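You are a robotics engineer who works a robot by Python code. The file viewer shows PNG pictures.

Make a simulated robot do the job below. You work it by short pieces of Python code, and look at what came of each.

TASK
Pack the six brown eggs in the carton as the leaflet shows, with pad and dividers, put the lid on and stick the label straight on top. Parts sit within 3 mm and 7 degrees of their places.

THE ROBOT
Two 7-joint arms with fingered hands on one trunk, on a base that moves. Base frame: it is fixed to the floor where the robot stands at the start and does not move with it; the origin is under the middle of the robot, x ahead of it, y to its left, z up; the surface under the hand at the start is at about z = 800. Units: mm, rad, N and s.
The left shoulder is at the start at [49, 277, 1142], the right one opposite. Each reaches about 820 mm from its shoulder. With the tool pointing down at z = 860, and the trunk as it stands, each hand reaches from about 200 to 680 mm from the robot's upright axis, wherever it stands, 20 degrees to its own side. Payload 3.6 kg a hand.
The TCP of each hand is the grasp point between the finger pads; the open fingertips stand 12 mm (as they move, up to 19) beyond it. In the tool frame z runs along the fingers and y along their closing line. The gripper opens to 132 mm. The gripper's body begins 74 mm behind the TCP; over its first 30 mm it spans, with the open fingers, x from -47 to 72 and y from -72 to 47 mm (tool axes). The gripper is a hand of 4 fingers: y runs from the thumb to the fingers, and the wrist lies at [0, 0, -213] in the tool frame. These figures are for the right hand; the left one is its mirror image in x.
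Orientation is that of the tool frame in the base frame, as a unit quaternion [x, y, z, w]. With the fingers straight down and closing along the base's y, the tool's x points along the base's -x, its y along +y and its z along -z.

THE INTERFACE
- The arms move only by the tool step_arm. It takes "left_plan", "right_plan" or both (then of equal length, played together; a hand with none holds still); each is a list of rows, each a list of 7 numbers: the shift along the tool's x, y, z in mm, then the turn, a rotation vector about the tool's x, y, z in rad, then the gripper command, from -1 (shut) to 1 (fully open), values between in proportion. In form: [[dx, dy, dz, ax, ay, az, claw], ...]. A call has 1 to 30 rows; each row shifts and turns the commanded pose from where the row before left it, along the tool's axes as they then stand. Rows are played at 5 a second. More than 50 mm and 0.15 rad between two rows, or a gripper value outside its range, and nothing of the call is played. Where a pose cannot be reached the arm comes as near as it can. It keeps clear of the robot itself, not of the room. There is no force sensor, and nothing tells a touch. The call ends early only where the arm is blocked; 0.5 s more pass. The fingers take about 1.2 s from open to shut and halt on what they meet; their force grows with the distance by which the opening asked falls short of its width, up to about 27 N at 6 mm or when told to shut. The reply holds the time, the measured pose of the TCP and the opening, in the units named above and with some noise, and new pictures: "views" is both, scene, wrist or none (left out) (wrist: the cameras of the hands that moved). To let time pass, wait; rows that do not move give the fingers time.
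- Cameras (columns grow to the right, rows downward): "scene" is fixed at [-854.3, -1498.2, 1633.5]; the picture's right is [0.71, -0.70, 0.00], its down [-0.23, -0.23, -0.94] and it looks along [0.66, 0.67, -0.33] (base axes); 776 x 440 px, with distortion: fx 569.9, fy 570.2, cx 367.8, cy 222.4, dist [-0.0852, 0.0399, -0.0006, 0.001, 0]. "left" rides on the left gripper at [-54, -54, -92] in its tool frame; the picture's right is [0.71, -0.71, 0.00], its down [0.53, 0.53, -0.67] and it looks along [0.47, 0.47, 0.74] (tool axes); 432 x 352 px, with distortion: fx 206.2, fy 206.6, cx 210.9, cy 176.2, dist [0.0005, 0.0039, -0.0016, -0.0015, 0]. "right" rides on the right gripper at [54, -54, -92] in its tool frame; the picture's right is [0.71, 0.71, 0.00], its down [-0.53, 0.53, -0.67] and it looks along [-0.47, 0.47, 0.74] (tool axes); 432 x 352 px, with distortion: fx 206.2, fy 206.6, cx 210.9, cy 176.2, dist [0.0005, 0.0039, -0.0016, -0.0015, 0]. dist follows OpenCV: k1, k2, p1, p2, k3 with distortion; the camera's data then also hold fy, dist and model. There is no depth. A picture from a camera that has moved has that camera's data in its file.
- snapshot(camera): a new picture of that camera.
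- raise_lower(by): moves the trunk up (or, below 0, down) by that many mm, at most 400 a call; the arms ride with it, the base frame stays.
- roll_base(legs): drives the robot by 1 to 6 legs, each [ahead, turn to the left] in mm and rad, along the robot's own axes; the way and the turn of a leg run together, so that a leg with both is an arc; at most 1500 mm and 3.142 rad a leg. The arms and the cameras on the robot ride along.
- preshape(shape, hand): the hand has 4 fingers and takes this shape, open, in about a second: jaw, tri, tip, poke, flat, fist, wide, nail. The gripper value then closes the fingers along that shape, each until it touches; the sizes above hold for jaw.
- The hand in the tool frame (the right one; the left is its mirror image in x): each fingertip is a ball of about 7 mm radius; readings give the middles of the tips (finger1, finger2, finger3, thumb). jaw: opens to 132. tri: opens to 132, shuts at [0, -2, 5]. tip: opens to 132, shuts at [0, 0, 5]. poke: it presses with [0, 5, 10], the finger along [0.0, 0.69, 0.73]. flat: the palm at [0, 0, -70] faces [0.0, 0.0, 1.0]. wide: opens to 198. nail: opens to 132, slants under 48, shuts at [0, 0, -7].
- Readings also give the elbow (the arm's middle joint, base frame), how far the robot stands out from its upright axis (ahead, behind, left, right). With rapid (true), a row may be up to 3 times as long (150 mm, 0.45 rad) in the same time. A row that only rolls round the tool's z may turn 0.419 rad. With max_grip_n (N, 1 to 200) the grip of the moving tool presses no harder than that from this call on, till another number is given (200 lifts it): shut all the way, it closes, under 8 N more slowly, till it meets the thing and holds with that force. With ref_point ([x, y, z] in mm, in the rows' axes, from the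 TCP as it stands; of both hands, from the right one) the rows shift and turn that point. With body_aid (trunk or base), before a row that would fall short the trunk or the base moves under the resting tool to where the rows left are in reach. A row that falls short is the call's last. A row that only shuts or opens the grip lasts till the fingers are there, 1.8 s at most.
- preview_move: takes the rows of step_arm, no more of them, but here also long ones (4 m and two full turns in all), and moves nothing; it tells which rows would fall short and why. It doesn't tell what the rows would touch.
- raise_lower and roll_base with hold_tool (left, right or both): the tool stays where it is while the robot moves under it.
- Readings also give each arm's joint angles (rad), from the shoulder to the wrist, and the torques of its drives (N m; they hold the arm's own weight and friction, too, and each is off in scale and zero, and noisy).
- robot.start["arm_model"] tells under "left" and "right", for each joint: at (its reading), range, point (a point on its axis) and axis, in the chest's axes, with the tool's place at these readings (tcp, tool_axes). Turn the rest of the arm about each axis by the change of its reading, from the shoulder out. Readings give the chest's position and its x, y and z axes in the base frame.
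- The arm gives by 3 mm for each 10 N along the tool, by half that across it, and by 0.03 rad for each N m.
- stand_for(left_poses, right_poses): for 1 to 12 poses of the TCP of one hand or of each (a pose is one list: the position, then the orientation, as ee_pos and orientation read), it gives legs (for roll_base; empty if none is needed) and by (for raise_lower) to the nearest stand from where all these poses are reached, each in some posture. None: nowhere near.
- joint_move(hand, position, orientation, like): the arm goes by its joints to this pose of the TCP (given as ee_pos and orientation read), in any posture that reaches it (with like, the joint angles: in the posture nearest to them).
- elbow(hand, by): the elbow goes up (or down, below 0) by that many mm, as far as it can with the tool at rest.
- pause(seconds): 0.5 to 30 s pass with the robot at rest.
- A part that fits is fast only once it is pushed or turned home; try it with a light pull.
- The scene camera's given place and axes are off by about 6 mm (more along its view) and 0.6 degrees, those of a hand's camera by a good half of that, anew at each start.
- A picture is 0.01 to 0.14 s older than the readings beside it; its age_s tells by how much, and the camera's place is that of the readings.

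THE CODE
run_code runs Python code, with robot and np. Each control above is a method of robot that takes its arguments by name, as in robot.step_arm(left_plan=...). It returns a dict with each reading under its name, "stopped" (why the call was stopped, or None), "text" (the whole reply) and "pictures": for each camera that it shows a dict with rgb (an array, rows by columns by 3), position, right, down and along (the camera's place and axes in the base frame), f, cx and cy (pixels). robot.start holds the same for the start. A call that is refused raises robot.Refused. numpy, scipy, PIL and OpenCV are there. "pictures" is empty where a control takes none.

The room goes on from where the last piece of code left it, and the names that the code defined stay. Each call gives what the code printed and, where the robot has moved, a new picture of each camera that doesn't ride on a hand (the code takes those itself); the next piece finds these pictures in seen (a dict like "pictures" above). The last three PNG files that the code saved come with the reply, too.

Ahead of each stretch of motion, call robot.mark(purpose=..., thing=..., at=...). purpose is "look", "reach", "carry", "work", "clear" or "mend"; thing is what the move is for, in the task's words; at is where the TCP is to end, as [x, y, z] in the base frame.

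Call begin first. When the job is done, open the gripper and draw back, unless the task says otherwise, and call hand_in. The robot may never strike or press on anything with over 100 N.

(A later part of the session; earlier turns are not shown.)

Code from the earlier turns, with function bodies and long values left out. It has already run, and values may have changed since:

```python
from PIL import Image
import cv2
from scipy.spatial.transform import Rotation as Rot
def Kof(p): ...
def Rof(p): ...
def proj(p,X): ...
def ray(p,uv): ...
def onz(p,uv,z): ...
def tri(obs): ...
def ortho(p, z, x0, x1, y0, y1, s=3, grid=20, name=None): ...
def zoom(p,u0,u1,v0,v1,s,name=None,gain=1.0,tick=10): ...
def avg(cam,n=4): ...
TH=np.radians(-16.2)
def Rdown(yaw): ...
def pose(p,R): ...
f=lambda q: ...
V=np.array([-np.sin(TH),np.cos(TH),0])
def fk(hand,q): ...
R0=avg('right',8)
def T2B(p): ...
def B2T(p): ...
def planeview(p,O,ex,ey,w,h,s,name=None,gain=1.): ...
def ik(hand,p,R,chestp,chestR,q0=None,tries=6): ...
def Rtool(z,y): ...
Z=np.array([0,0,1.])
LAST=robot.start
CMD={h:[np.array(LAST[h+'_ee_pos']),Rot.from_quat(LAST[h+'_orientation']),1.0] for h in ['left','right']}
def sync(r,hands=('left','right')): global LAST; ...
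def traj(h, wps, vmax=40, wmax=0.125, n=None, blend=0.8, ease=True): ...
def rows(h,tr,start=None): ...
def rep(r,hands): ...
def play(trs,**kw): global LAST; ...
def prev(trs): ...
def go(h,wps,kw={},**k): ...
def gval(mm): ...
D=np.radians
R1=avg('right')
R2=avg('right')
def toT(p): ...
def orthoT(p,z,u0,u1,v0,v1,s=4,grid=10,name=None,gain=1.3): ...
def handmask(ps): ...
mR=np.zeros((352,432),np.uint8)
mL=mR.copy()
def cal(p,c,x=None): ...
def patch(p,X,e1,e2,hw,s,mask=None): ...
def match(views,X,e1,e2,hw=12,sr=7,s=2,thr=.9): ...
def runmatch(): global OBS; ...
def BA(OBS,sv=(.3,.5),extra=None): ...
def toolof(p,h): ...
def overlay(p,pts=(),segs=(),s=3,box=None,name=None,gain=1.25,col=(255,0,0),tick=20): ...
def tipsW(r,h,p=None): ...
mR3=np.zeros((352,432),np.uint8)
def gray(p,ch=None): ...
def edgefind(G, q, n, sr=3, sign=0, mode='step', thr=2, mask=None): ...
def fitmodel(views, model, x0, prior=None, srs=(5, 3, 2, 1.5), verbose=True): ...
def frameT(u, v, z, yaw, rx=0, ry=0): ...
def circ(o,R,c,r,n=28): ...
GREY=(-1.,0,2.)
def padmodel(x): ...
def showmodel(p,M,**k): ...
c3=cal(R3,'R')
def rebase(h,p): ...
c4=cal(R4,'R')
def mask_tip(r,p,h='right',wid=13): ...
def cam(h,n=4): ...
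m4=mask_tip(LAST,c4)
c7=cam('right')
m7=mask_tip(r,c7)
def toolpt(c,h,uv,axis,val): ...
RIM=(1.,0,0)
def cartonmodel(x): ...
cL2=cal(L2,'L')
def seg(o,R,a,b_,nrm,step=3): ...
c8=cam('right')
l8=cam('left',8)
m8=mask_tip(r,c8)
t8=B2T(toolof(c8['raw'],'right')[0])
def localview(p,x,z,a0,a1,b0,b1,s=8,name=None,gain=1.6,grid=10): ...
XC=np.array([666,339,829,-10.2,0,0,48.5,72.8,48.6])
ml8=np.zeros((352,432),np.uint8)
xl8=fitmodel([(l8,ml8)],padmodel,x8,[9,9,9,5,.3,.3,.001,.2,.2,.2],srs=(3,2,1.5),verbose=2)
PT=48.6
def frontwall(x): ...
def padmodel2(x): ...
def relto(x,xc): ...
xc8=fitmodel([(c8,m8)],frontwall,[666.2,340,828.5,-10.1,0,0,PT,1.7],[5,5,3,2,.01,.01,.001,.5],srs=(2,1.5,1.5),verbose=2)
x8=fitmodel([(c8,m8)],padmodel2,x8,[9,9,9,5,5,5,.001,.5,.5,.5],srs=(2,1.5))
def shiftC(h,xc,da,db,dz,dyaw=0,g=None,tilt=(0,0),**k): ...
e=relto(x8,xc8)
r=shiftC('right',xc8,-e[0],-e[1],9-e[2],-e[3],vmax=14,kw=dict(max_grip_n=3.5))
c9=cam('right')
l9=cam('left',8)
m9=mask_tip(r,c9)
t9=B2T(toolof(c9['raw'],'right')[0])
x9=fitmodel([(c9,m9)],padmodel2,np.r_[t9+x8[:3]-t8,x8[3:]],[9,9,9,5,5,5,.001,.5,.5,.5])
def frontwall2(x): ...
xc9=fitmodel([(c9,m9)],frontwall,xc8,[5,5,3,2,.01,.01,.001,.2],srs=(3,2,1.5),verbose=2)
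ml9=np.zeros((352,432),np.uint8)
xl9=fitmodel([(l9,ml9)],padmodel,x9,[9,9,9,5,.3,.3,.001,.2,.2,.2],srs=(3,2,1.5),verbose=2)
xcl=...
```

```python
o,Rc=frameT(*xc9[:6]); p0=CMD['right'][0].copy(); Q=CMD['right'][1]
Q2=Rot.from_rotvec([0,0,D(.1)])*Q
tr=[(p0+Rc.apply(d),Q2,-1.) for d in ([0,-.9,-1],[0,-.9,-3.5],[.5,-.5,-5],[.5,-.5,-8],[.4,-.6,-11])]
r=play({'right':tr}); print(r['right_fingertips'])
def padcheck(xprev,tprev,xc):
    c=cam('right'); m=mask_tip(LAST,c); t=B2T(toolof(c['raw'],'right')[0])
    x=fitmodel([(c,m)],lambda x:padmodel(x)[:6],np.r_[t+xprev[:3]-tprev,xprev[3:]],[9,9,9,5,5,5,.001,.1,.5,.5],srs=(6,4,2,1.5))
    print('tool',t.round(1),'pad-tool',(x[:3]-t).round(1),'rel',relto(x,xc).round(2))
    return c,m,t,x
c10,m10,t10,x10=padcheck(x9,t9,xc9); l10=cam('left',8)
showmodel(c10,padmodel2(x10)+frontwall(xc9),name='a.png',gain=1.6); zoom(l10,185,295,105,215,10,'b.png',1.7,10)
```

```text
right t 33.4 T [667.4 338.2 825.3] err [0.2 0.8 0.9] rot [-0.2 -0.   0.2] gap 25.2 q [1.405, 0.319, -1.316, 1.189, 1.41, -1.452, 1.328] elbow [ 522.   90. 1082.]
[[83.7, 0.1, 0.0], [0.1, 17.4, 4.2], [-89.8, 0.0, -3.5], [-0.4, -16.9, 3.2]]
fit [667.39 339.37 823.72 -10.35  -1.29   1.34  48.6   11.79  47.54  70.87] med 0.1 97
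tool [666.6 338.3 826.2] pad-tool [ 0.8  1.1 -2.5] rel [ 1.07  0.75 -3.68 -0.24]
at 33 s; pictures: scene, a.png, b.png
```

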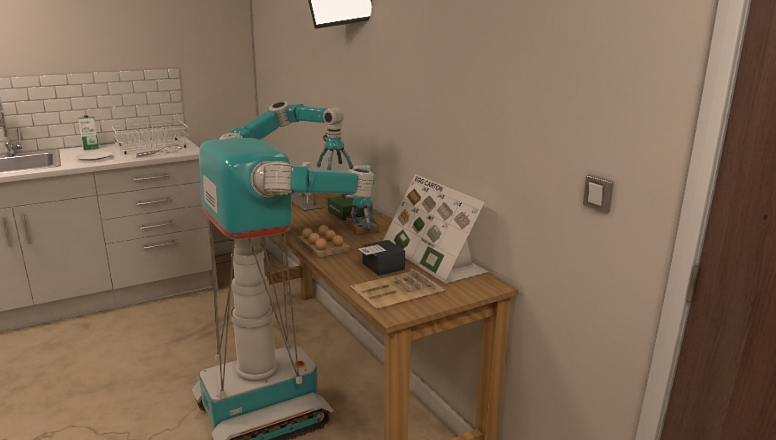

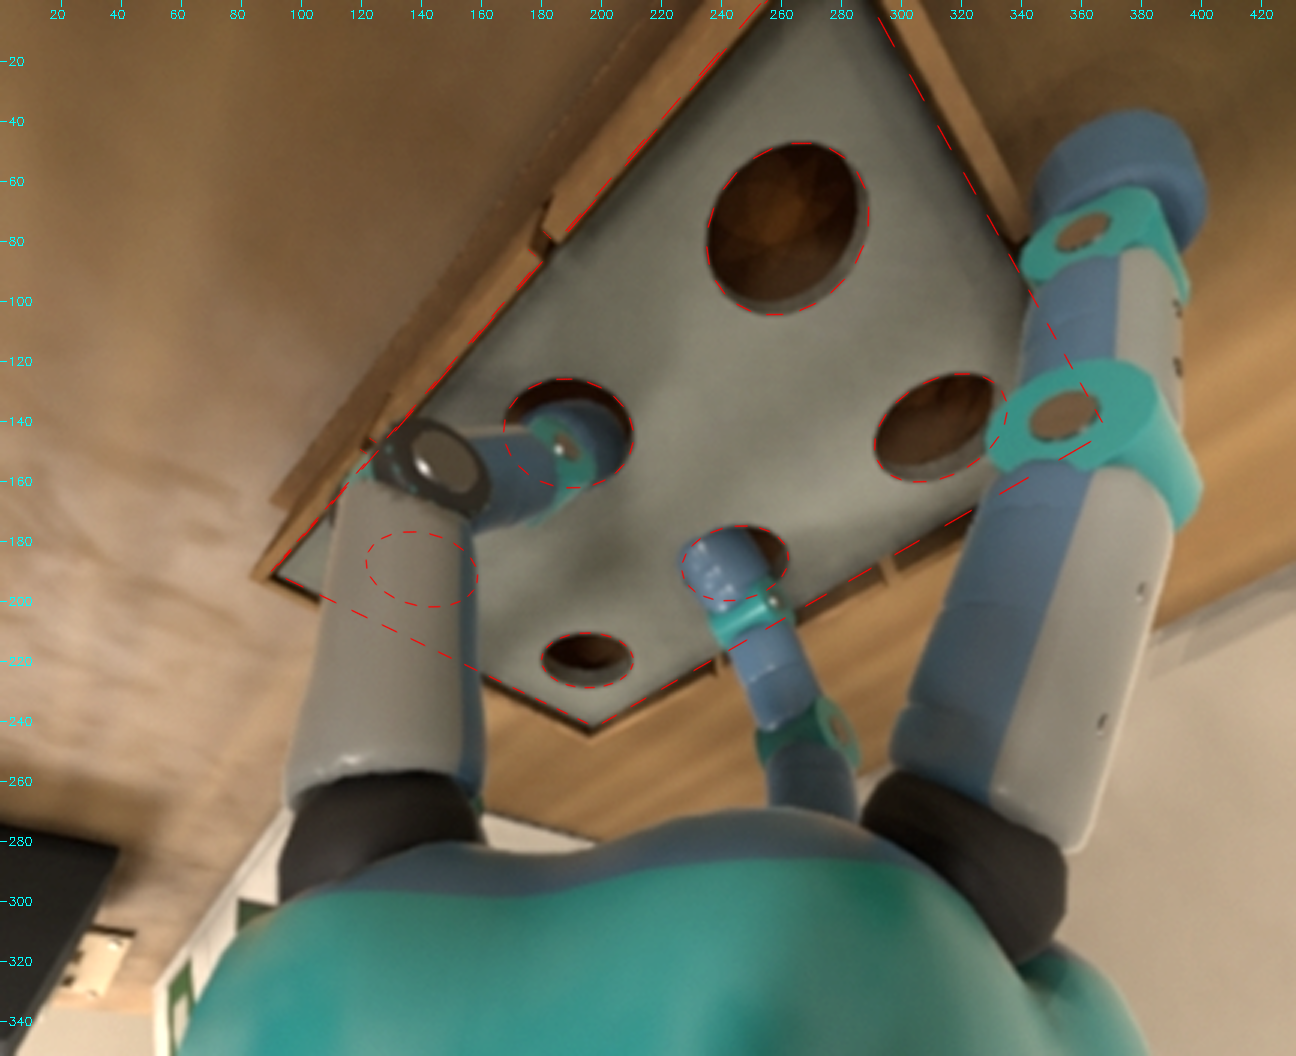

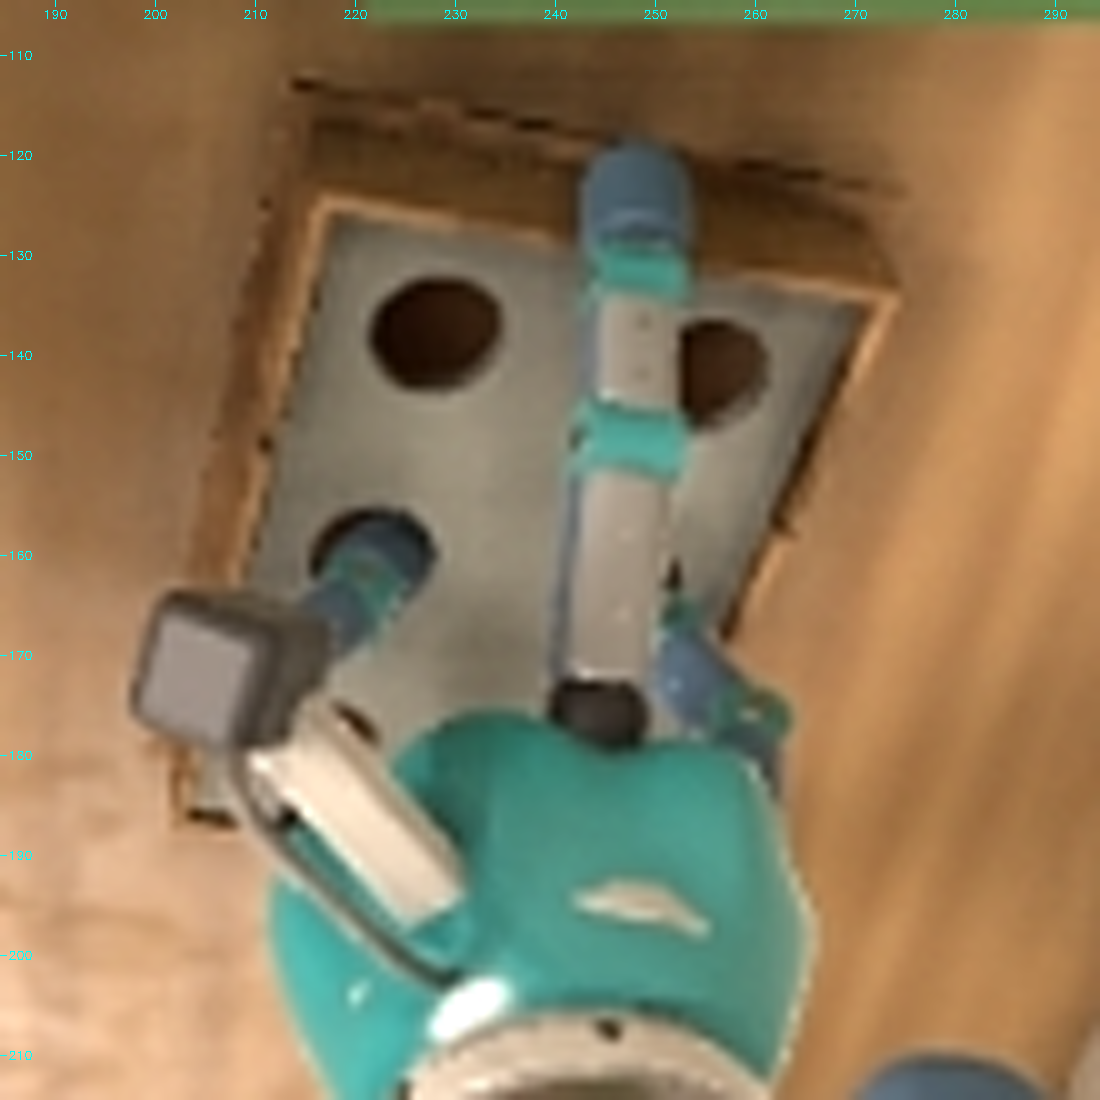

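```python
r=shiftC('right',xc9,-.2,0,-12.5,0,n=4); print(r['right_fingertips'])
robot.mark(purpose='clear',thing='pad',at=[float(x) for x in CMD['right'][0]+[0,0,60]])
r=go('right',[(None,None,gval(37))],n=1); print(r['right_fingertips'])
c11,m11,t11,x11=padcheck(x10,t10,xc9); l11=cam('left',8)
showmodel(c11,padmodel2(x11)+frontwall(xc9),name='a.png',gain=1.6); zoom(l11,185,295,105,215,10,'b.png',1.7,10)
```

```text
right t 34.7 T [665.9 336.4 815.8] err [-1.2 -1.1  3.9] rot [ 0.5 -0.3  0.2] gap 25.2 q [1.384, 0.318, -1.319, 1.189, 1.396, -1.429, 1.325] elbow [ 519.   88. 1074.]
[[85.6, 0.1, -1.4], [0.1, 17.4, 4.2], [-89.8, 0.0, -3.5], [-0.4, -16.9, 3.2]]
right t 36.2 T [666.  338.1 815.6] err [-1.1  0.6  3.7] rot [-0.1 -0.1  0.1] gap 38.4 q [1.388, 0.312, -1.321, 1.182, 1.398, -1.436, 1.325] elbow [ 522.   92. 1072.]
[[97.6, -0.2, -10.5], [-0.1, 23.5, 4.9], [-92.7, 0.4, -6.1], [0.6, -26.0, 4.2]]
fit [ 6.6658e+02  3.3805e+02  8.0756e+02 -1.0270e+01  4.0000e-02  6.0000e-02
  4.8600e+01  1.1840e+01  4.7540e+01  7.0870e+01] med 0.1 115
tool [665.  337.1 816. ] pad-tool [ 1.6  0.9 -8.4] rel [  0.5   -0.69 -19.84  -0.15]
at 36 s; pictures: scene, a.png, b.png
```

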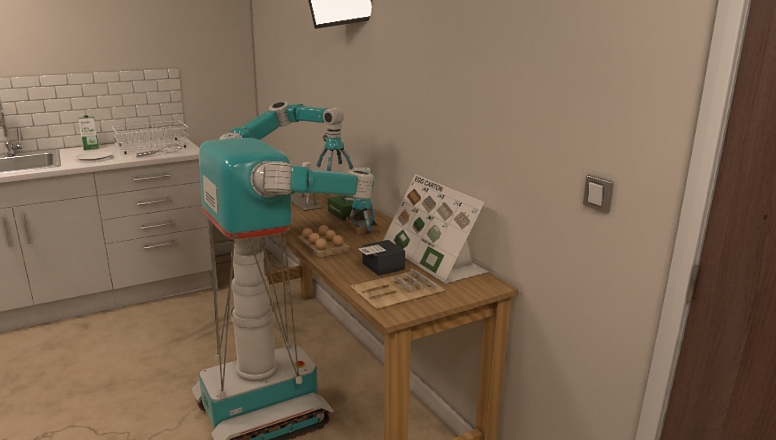

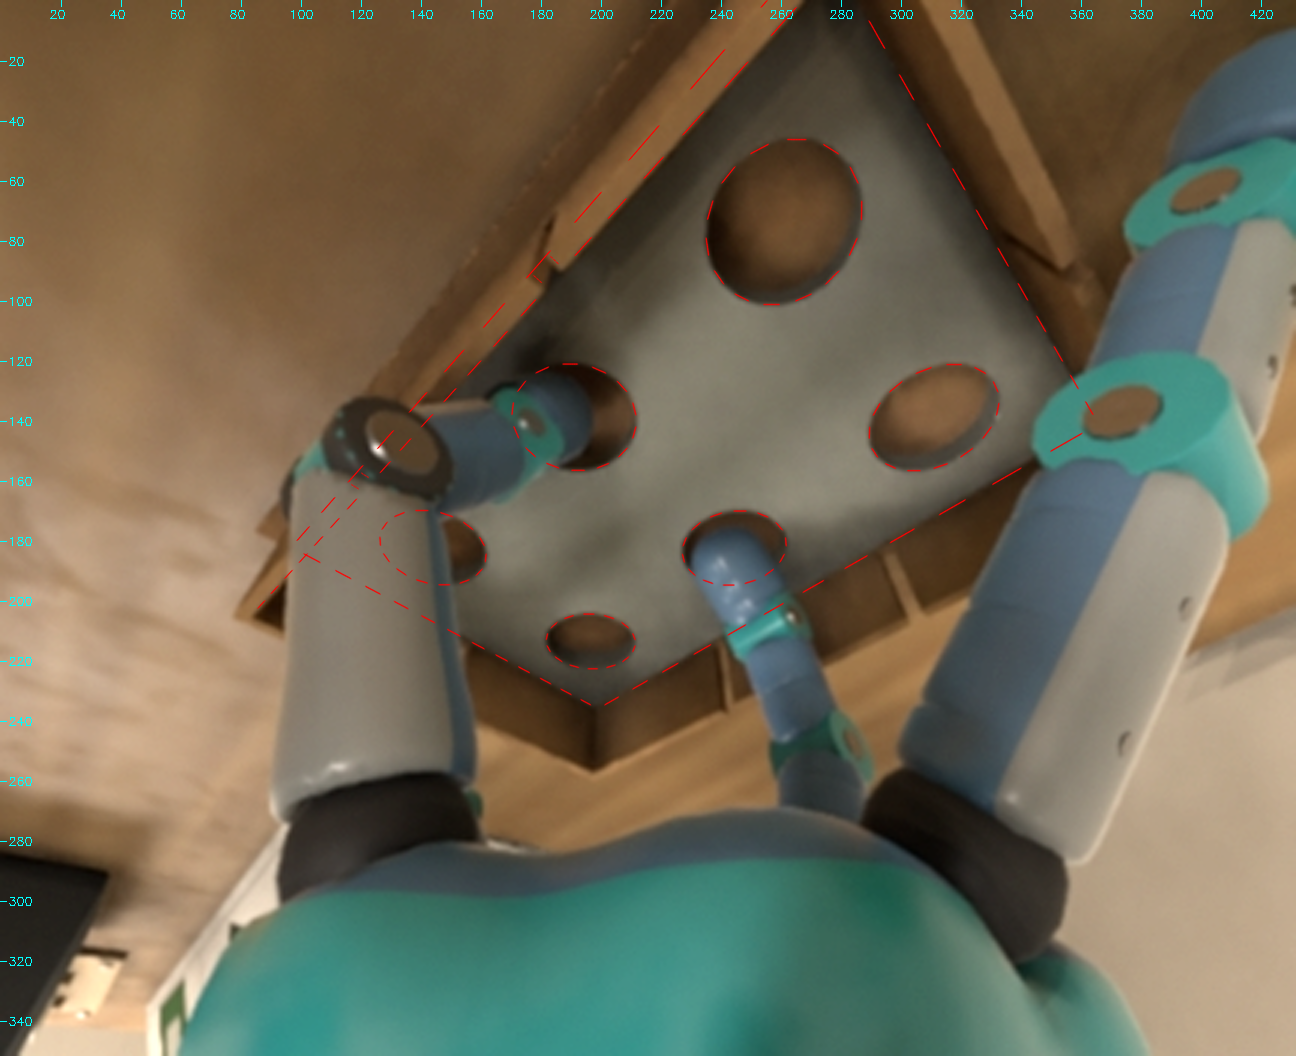

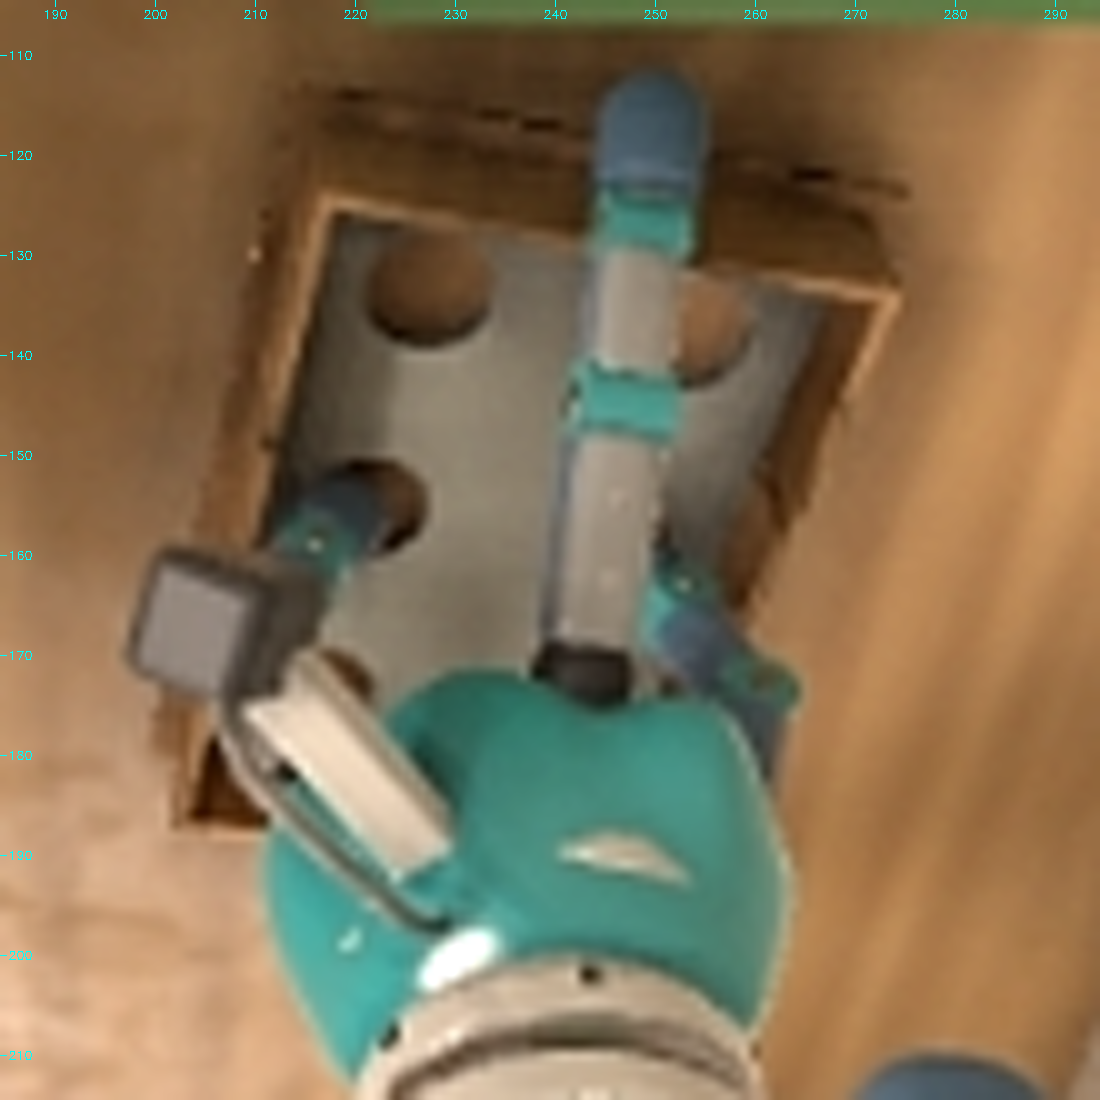

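```python
cR1=cal(R1,'R');cR0=cal(R0,'R');cR2=cal(R2,'R')
ims=[orthoT(c,825,490,610,-330,-150,4,10) for c in (cR1,c3,cR0,c7)]
Image.fromarray(np.vstack([np.hstack(ims[:2]),np.hstack(ims[2:])])).save('a.png')
```

```text
at 36 s; pictures: a.png
```

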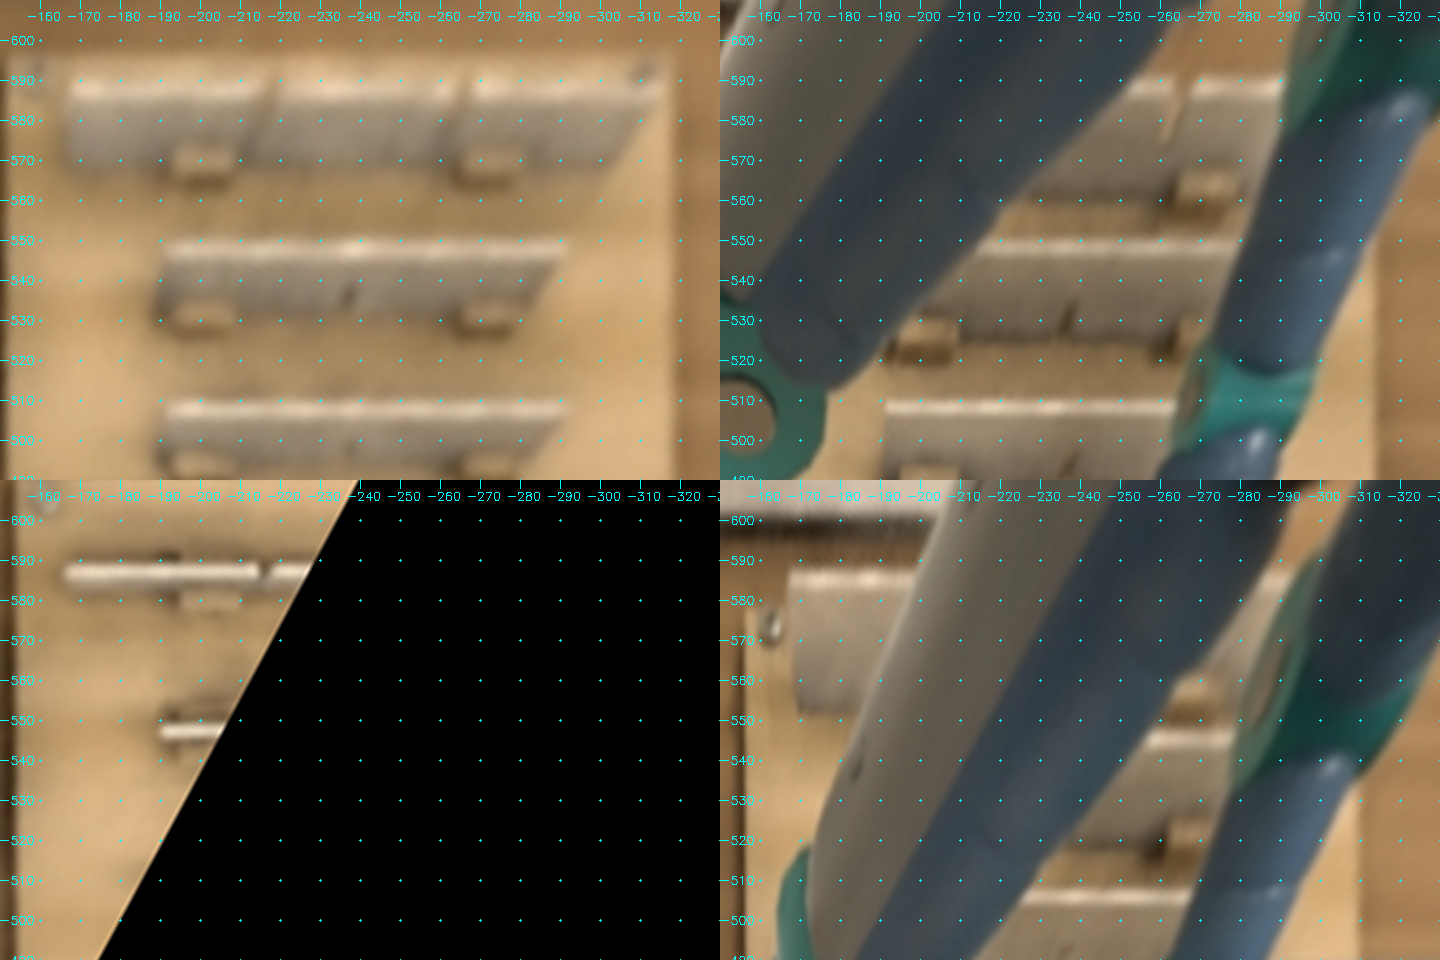

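```python
rebase('right',c11['raw'])
CMD['right'][0]=CMD['right'][0]-[0,0,3]
robot.mark(purpose='reach',thing='long divider',at=[float(x) for x in T2B([587.3,-241.5,822])])
RP=Rdown(TH-np.pi/2)
tr=traj('right',[(CMD['right'][0]+[0,0,45],None,None,20),(T2B([640,270,915]),None,None),(T2B([590,120,920]),RP,gval(34)),(T2B([587.3,-232,915]),RP,gval(31)),(T2B([587.3,-241.5,848]),RP,gval(31),25)],vmax=42,blend=1.)
prev({'right':tr})
r=play({'right':tr},max_grip_n=10); print(r['right_fingertips'])
c12=cam('right'); m12=mask_tip(r,c12)
def divmodel(x,long=True):
    # origin: middle of the top edge; local y along the divider
    o,R=frameT(*x[:6]); hl,ht,H=x[6:9]; M=[]; PT=48.6
    parts=[(-hl+2,-PT/2-4),(-PT/2+4,PT/2-4),(PT/2+4,hl-2)] if long else [(-hl+2,-3),(3,hl-2)]
    for a,b_ in parts: M.append((*seg(o,R,[0,a,0],[0,b_,0],[1,0,0],-16),1,'ridge',(0,.3,.7)))
    for sg in (-1,1): M.append((*seg(o,R,[-ht,sg*hl,-2],[-ht,sg*hl,-H+2],[0,sg,0],-12),-1,'step',GREY))
    M.append((*seg(o,R,[-ht,-hl+2,-H],[-ht,hl-2,-H],[0,0,-1],-40),-1,'step',GREY))
    return M
showmodel(c12,divmodel([587.3,-241.5,825,0,0,0,74.4,1.4,20]),name='a.png')
```

```text
22 every row is in reach
right fingertips at the last pose, as now bent (base frame): [[525.0, -304.0, 858.0], [522.0, -402.0, 843.0], [473.0, -485.0, 854.0], [475.0, -389.0, 844.0]]
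right t 41.0 T [ 589.2 -242.7  847.9] err [ 1.9 -1.2 -0.1] rot [ 0.1  0.1 -0.1] gap 32.8 q [0.887, 1.569, -1.152, 1.388, 1.733, -1.25, 0.024] elbow [ 315. -219. 1150.]
[[96.1, -1.1, -9.2], [0.0, 22.3, 4.6], [-97.3, 0.2, -10.2], [-0.3, -22.7, 5.1]]
at 41 s; pictures: scene, a.png
```

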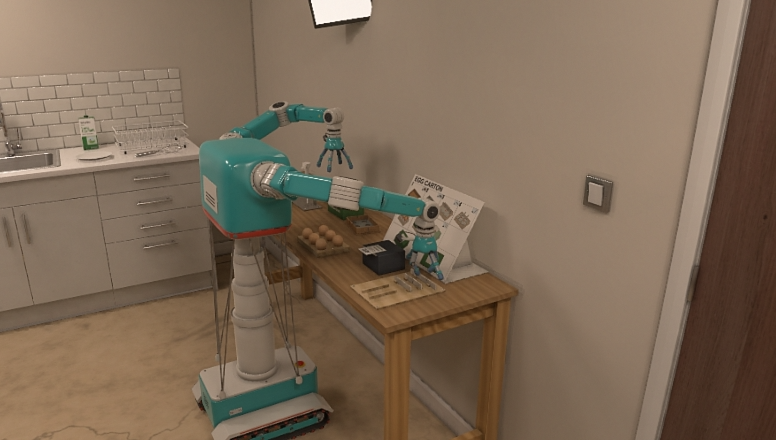

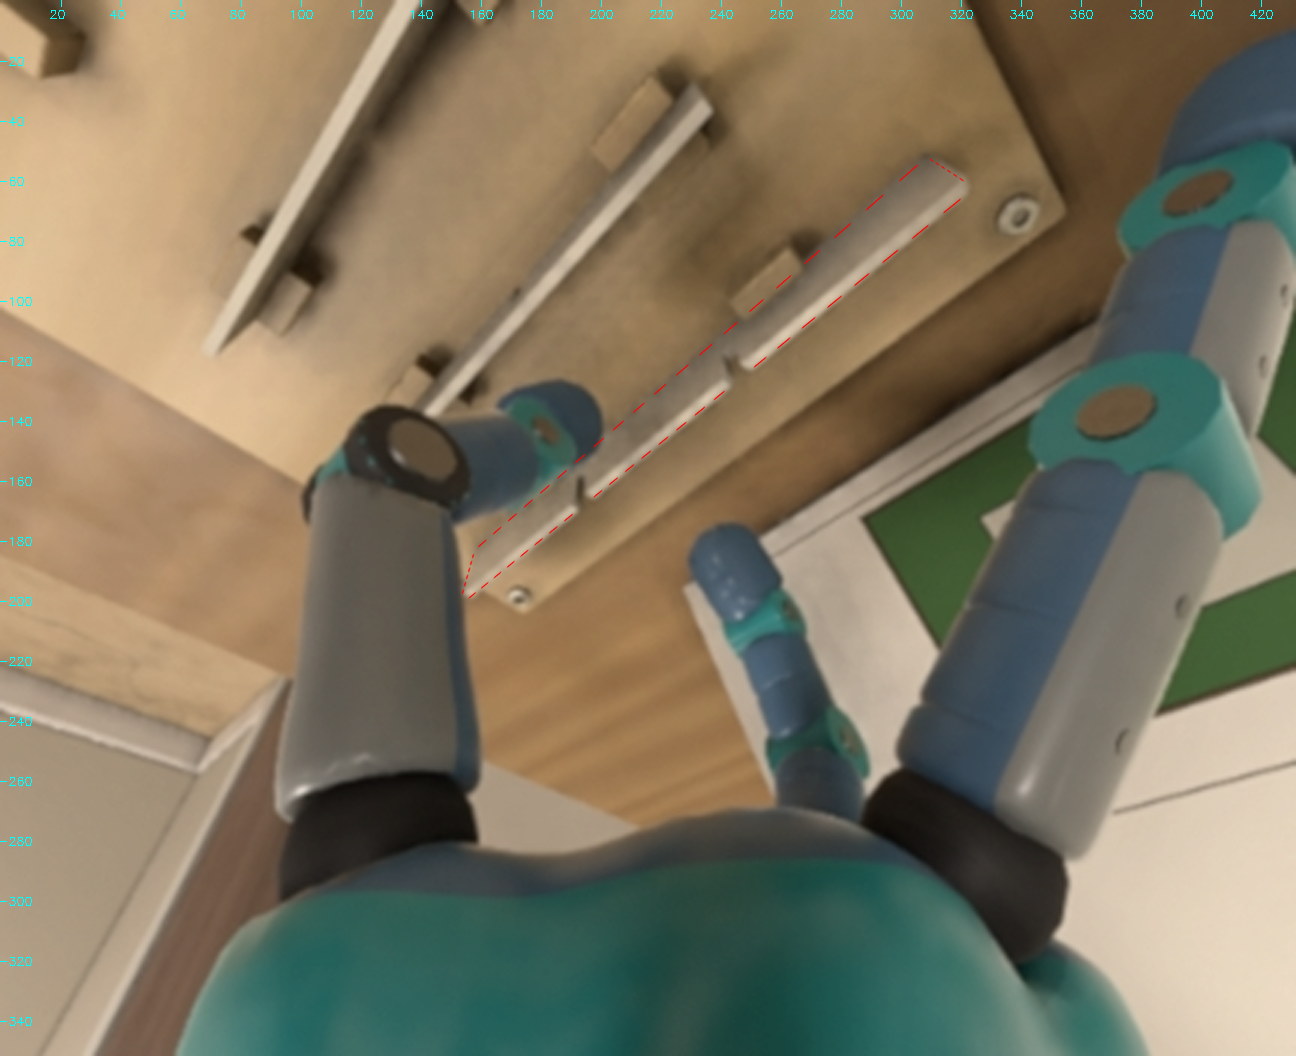

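```python
BLU=(0,.2,.8)
def divmodel(x,long=True):
    o,R=frameT(*x[:6]); hl,ht,H,nw=x[6:10]; M=[]; PT=48.6
    parts=[(-hl+2,-PT/2-4),(-PT/2+4,PT/2-4),(PT/2+4,hl-2)] if long else [(-hl+2,-3),(3,hl-2)]
    for a,b_ in parts:
        for sg in (-1,1): M.append((*seg(o,R,[sg*ht,a,0],[sg*ht,b_,0],[sg,0,0],-14),-1,'step',BLU))
    for sg in (-1,1): M.append((*seg(o,R,[-.4,sg*hl,0],[.4,sg*hl,0],[0,sg,0],-6),-1,'step',BLU))
    if long:
        for c in (-PT/2,PT/2):
            for sg in (-1,1): M.append((*seg(o,R,[-.4,c+sg*nw,0],[.4,c+sg*nw,0],[0,sg,0],-6),1,'step',BLU))
    M.append((*seg(o,R,[-ht,-hl+2,-H],[-ht,hl-2,-H],[0,0,-1],-40),-1,'step',GREY))
    for sg in (-1,1): M.append((*seg(o,R,[-ht,sg*hl,-3],[-ht,sg*hl,-H+3],[0,sg,0],-8),-1,'step',GREY))
    return M
xd=fitmodel([(c12,m12)],divmodel,[586.3,-241.5,825,0,0,0,74.4,1.4,20,1.7],[5,5,5,3,.01,.01,2,.5,2,.5],srs=(3,2,1.5),verbose=2)
showmodel(c12,divmodel(xd),name='a.png',box=(140,340,40,215),s=7)
print(B2T(toolof(c12['raw'],'right')[0]))
localview(c12,xd,0,-95,15,-85,85,7,'b.png',1.3,10)
```

```text
fit [ 5.8701e+02 -2.4170e+02  8.2339e+02  1.1000e-01  0.0000e+00  0.0000e+00
  7.4980e+01  1.3400e+00  1.9040e+01  2.4000e+00] med 0.07 [(10, -0.0), (12, 0.1), (14, 0.0), (14, 0.0), (14, 0.0), (14, -0.0), 0, (6, 0.3), (6, -0.1), (6, -0.1), (6, 0.0), (6, 0.1), (27, 0.2), 0, (8, -0.4)]
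[ 587.39753392 -242.41512654  848.1958266 ]
at 41 s; pictures: a.png, b.png
```

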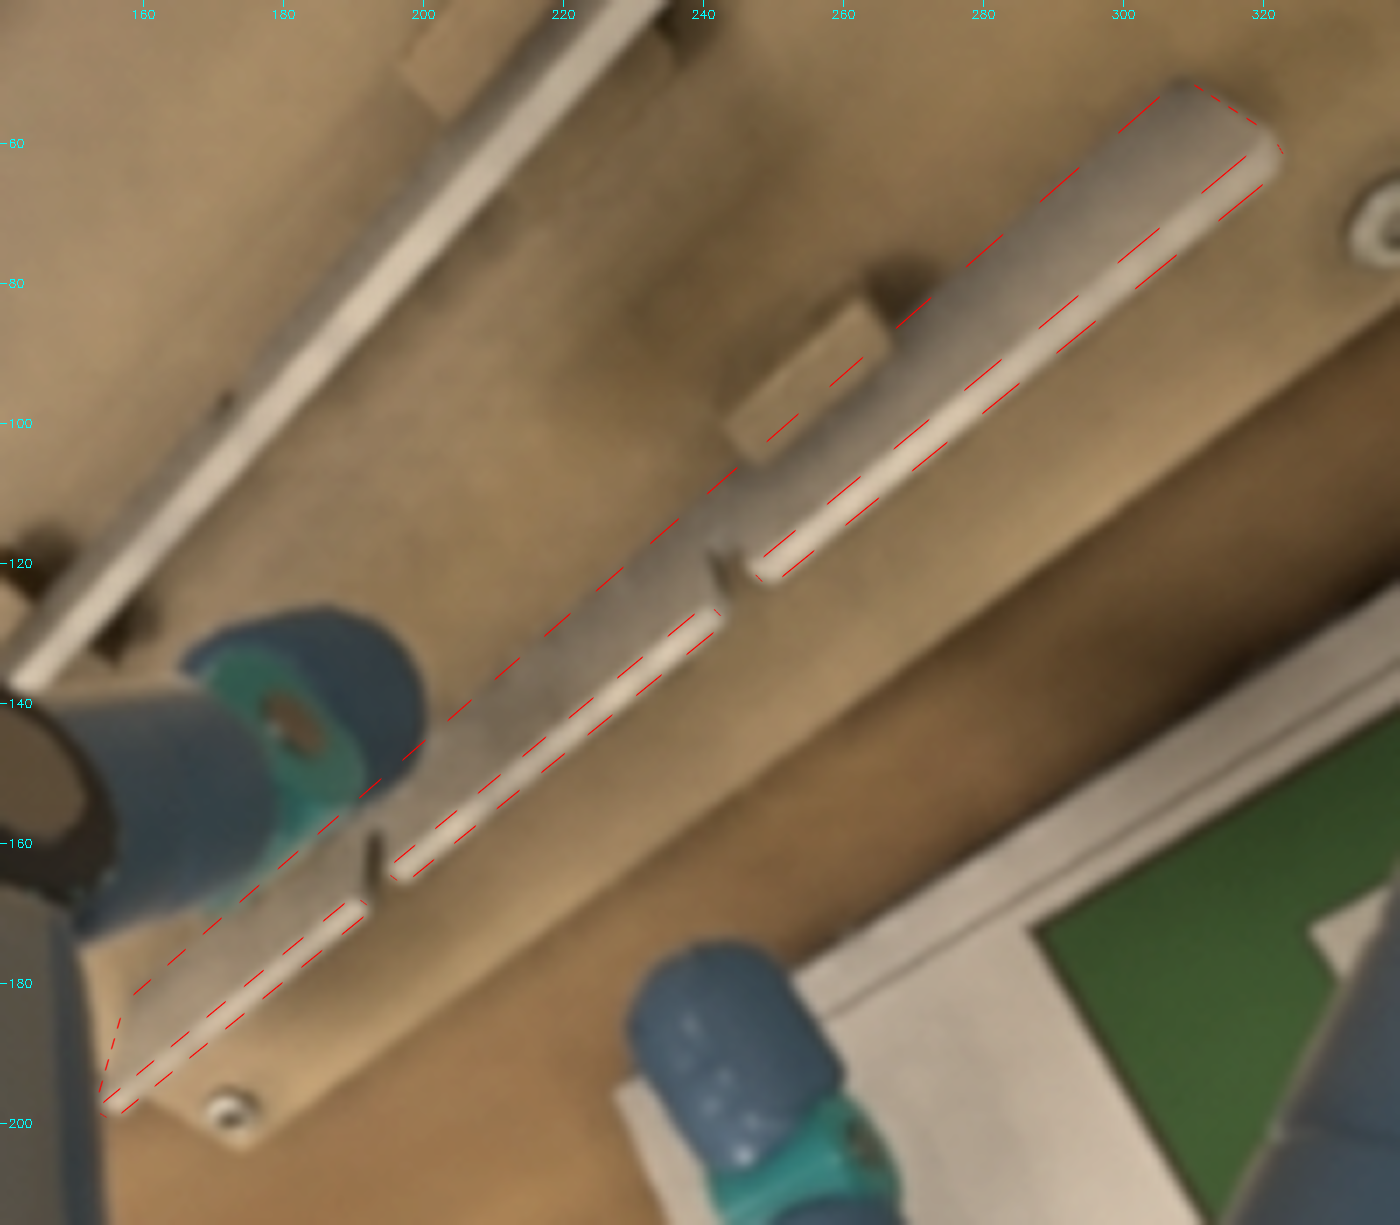

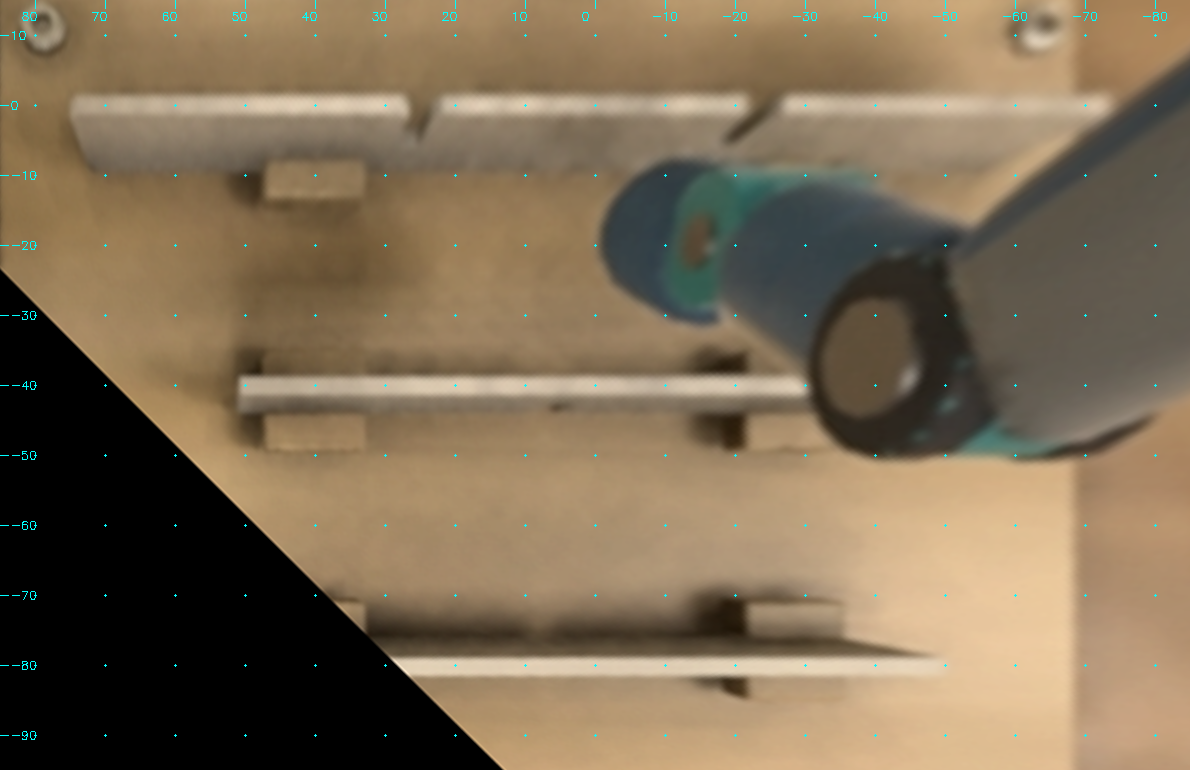

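```python
rebase('right',c12['raw'])
r=go('right',[(T2B([xd[0]+.3,xd[1],xd[2]-2.7]),Rdown(TH-np.pi/2+D(xd[3])),gval(20))],vmax=10,kw=dict(max_grip_n=8)); print(r['right_fingertips'])
r=go('right',[(None,None,-1.)],n=1); print(r['right_fingertips'])
robot.mark(purpose='carry',thing='long divider',at=[float(x) for x in T2B([666,339,826])])
r=go('right',[(CMD['right'][0]+[0,0,30],None,None)],vmax=12); print(r['right_fingertips'])
c13=cam('right'); m13=mask_tip(r,c13); t13=B2T(toolof(c13['raw'],'right')[0]); print(t13)
x13=fitmodel([(c13,m13)],divmodel,np.r_[t13+[0,0,2.5],xd[3:]],[5,5,5,3,3,3,.01,.01,.01,.01],srs=(5,3,2,1.5),verbose=2)
showmodel(c13,divmodel(x13),name='a.png')
```

```text
right t 42.5 T [ 588.9 -240.3  819.7] err [ 1.6  1.4 -1. ] rot [-0.   0.3  0.2] gap 21.8 q [0.857, 1.524, -1.183, 1.36, 1.719, -1.187, 0.017] elbow [ 320. -217. 1140.]
[[96.1, -1.1, -9.2], [0.2, 15.3, 4.5], [-91.7, 0.3, -6.3], [-0.1, -16.0, 4.1]]
right t 43.8 T [ 589.  -240.4  820.1] err [ 1.7  1.3 -0.6] rot [-0.   0.3  0.2] gap 0.0 q [0.859, 1.524, -1.183, 1.361, 1.719, -1.189, 0.017] elbow [ 320. -217. 1140.]
[[95.0, 0.1, -7.8], [-0.7, 6.5, 4.7], [-93.0, 0.3, -7.3], [0.1, -6.3, 4.8]]
right t 45.3 T [ 588.9 -240.3  852.1] err [1.6 1.4 1.4] rot [-0.   0.3  0.2] gap 0.0 q [0.89, 1.567, -1.157, 1.395, 1.733, -1.248, 0.024] elbow [ 313. -218. 1152.]
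[[82.8, -0.3, -0.2], [-0.1, 5.2, 4.8], [-84.0, -0.4, 0.9], [0.1, -6.3, 4.8]]
[ 588.26398408 -239.9129731   852.8176546 ]
fit [ 5.8909e+02 -2.4140e+02  8.5634e+02  1.3000e-01  7.0000e-02  3.8500e+00
  7.4980e+01  1.3400e+00  1.9040e+01  2.4000e+00] med 0.14 [(3, -0.0), (5, -0.0), (8, -0.0), (8, -0.1), (3, -0.2), (11, -0.1), 0, (6, 0.0), (6, -0.2), (6, -0.2), (6, -0.2), (6, -0.2), (20, -0.0), 0, (5, 0.0)]
at 45 s; pictures: scene, a.png
```

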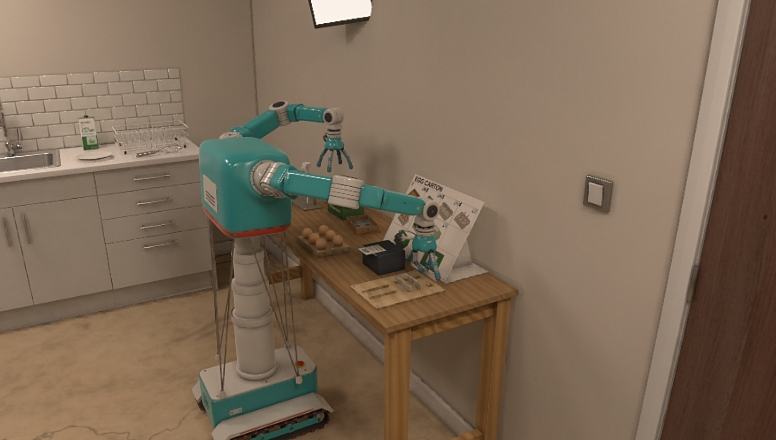

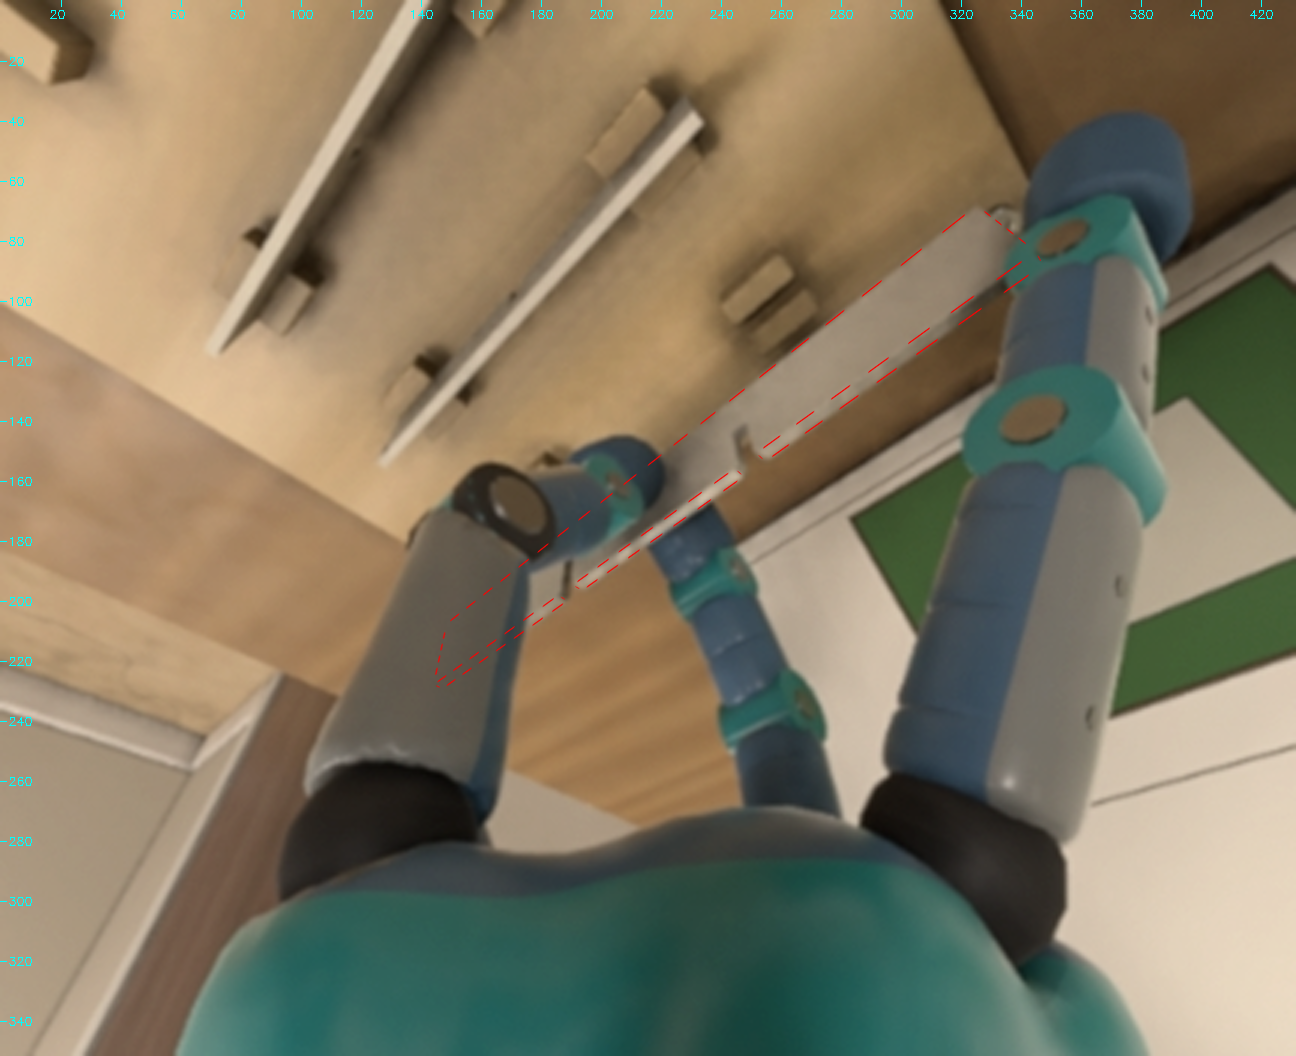

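```python
rebase('right',c13['raw'])
RC=Rdown(TH-np.pi/2+D(-10.2))
tr=traj('right',[(T2B([585,-228,920]),None,None,28),(T2B([590,120,922]),None,None),(T2B([655,310,905]),RC,None),(T2B([665.5,340,857]),RC,None,20)],vmax=42,blend=1.1)
r=play({'right':tr}); print(r['right_fingertips'])
c14=cam('right'); l14=cam('left',8); m14=mask_tip(r,c14); t14=B2T(toolof(c14['raw'],'right')[0]); print(t14)
zoom(c14,0,432,0,352,3,'a.png',1.4,20); zoom(l14,185,295,105,215,10,'b.png',1.7,10)
# divider height from the oblique views
for c,m in ((c3,mR3),(c7,m7),(cR1,mR),(c4,m4)):
    im=planeview(c,T2B([585.7,-160,830]),-V,-Z,170,32,8,gain=1.3)
    for z in range(800,830,5): cv2.line(im,(0,(830-z)*8),(30,(830-z)*8),(0,255,255),1)
    ims=[im] if c is c3 else ims+[im]
Image.fromarray(np.vstack(ims)).save('c.png')
```

```text
right t 49.8 T [668.3 341.7 855.6] err [ 2.8  1.7 -1.4] rot [0.1 0.1 0.2] gap 0.0 q [1.419, 0.326, -1.26, 1.206, 1.408, -1.51, 1.328] elbow [ 526.   88. 1090.]
[[83.2, -0.4, 0.6], [-0.1, 5.2, 4.8], [-78.1, -0.4, 1.8], [0.1, -6.3, 4.8]]
[666.78535293 341.54324508 855.22265988]
at 50 s; pictures: scene, a.png, b.png, c.png
```

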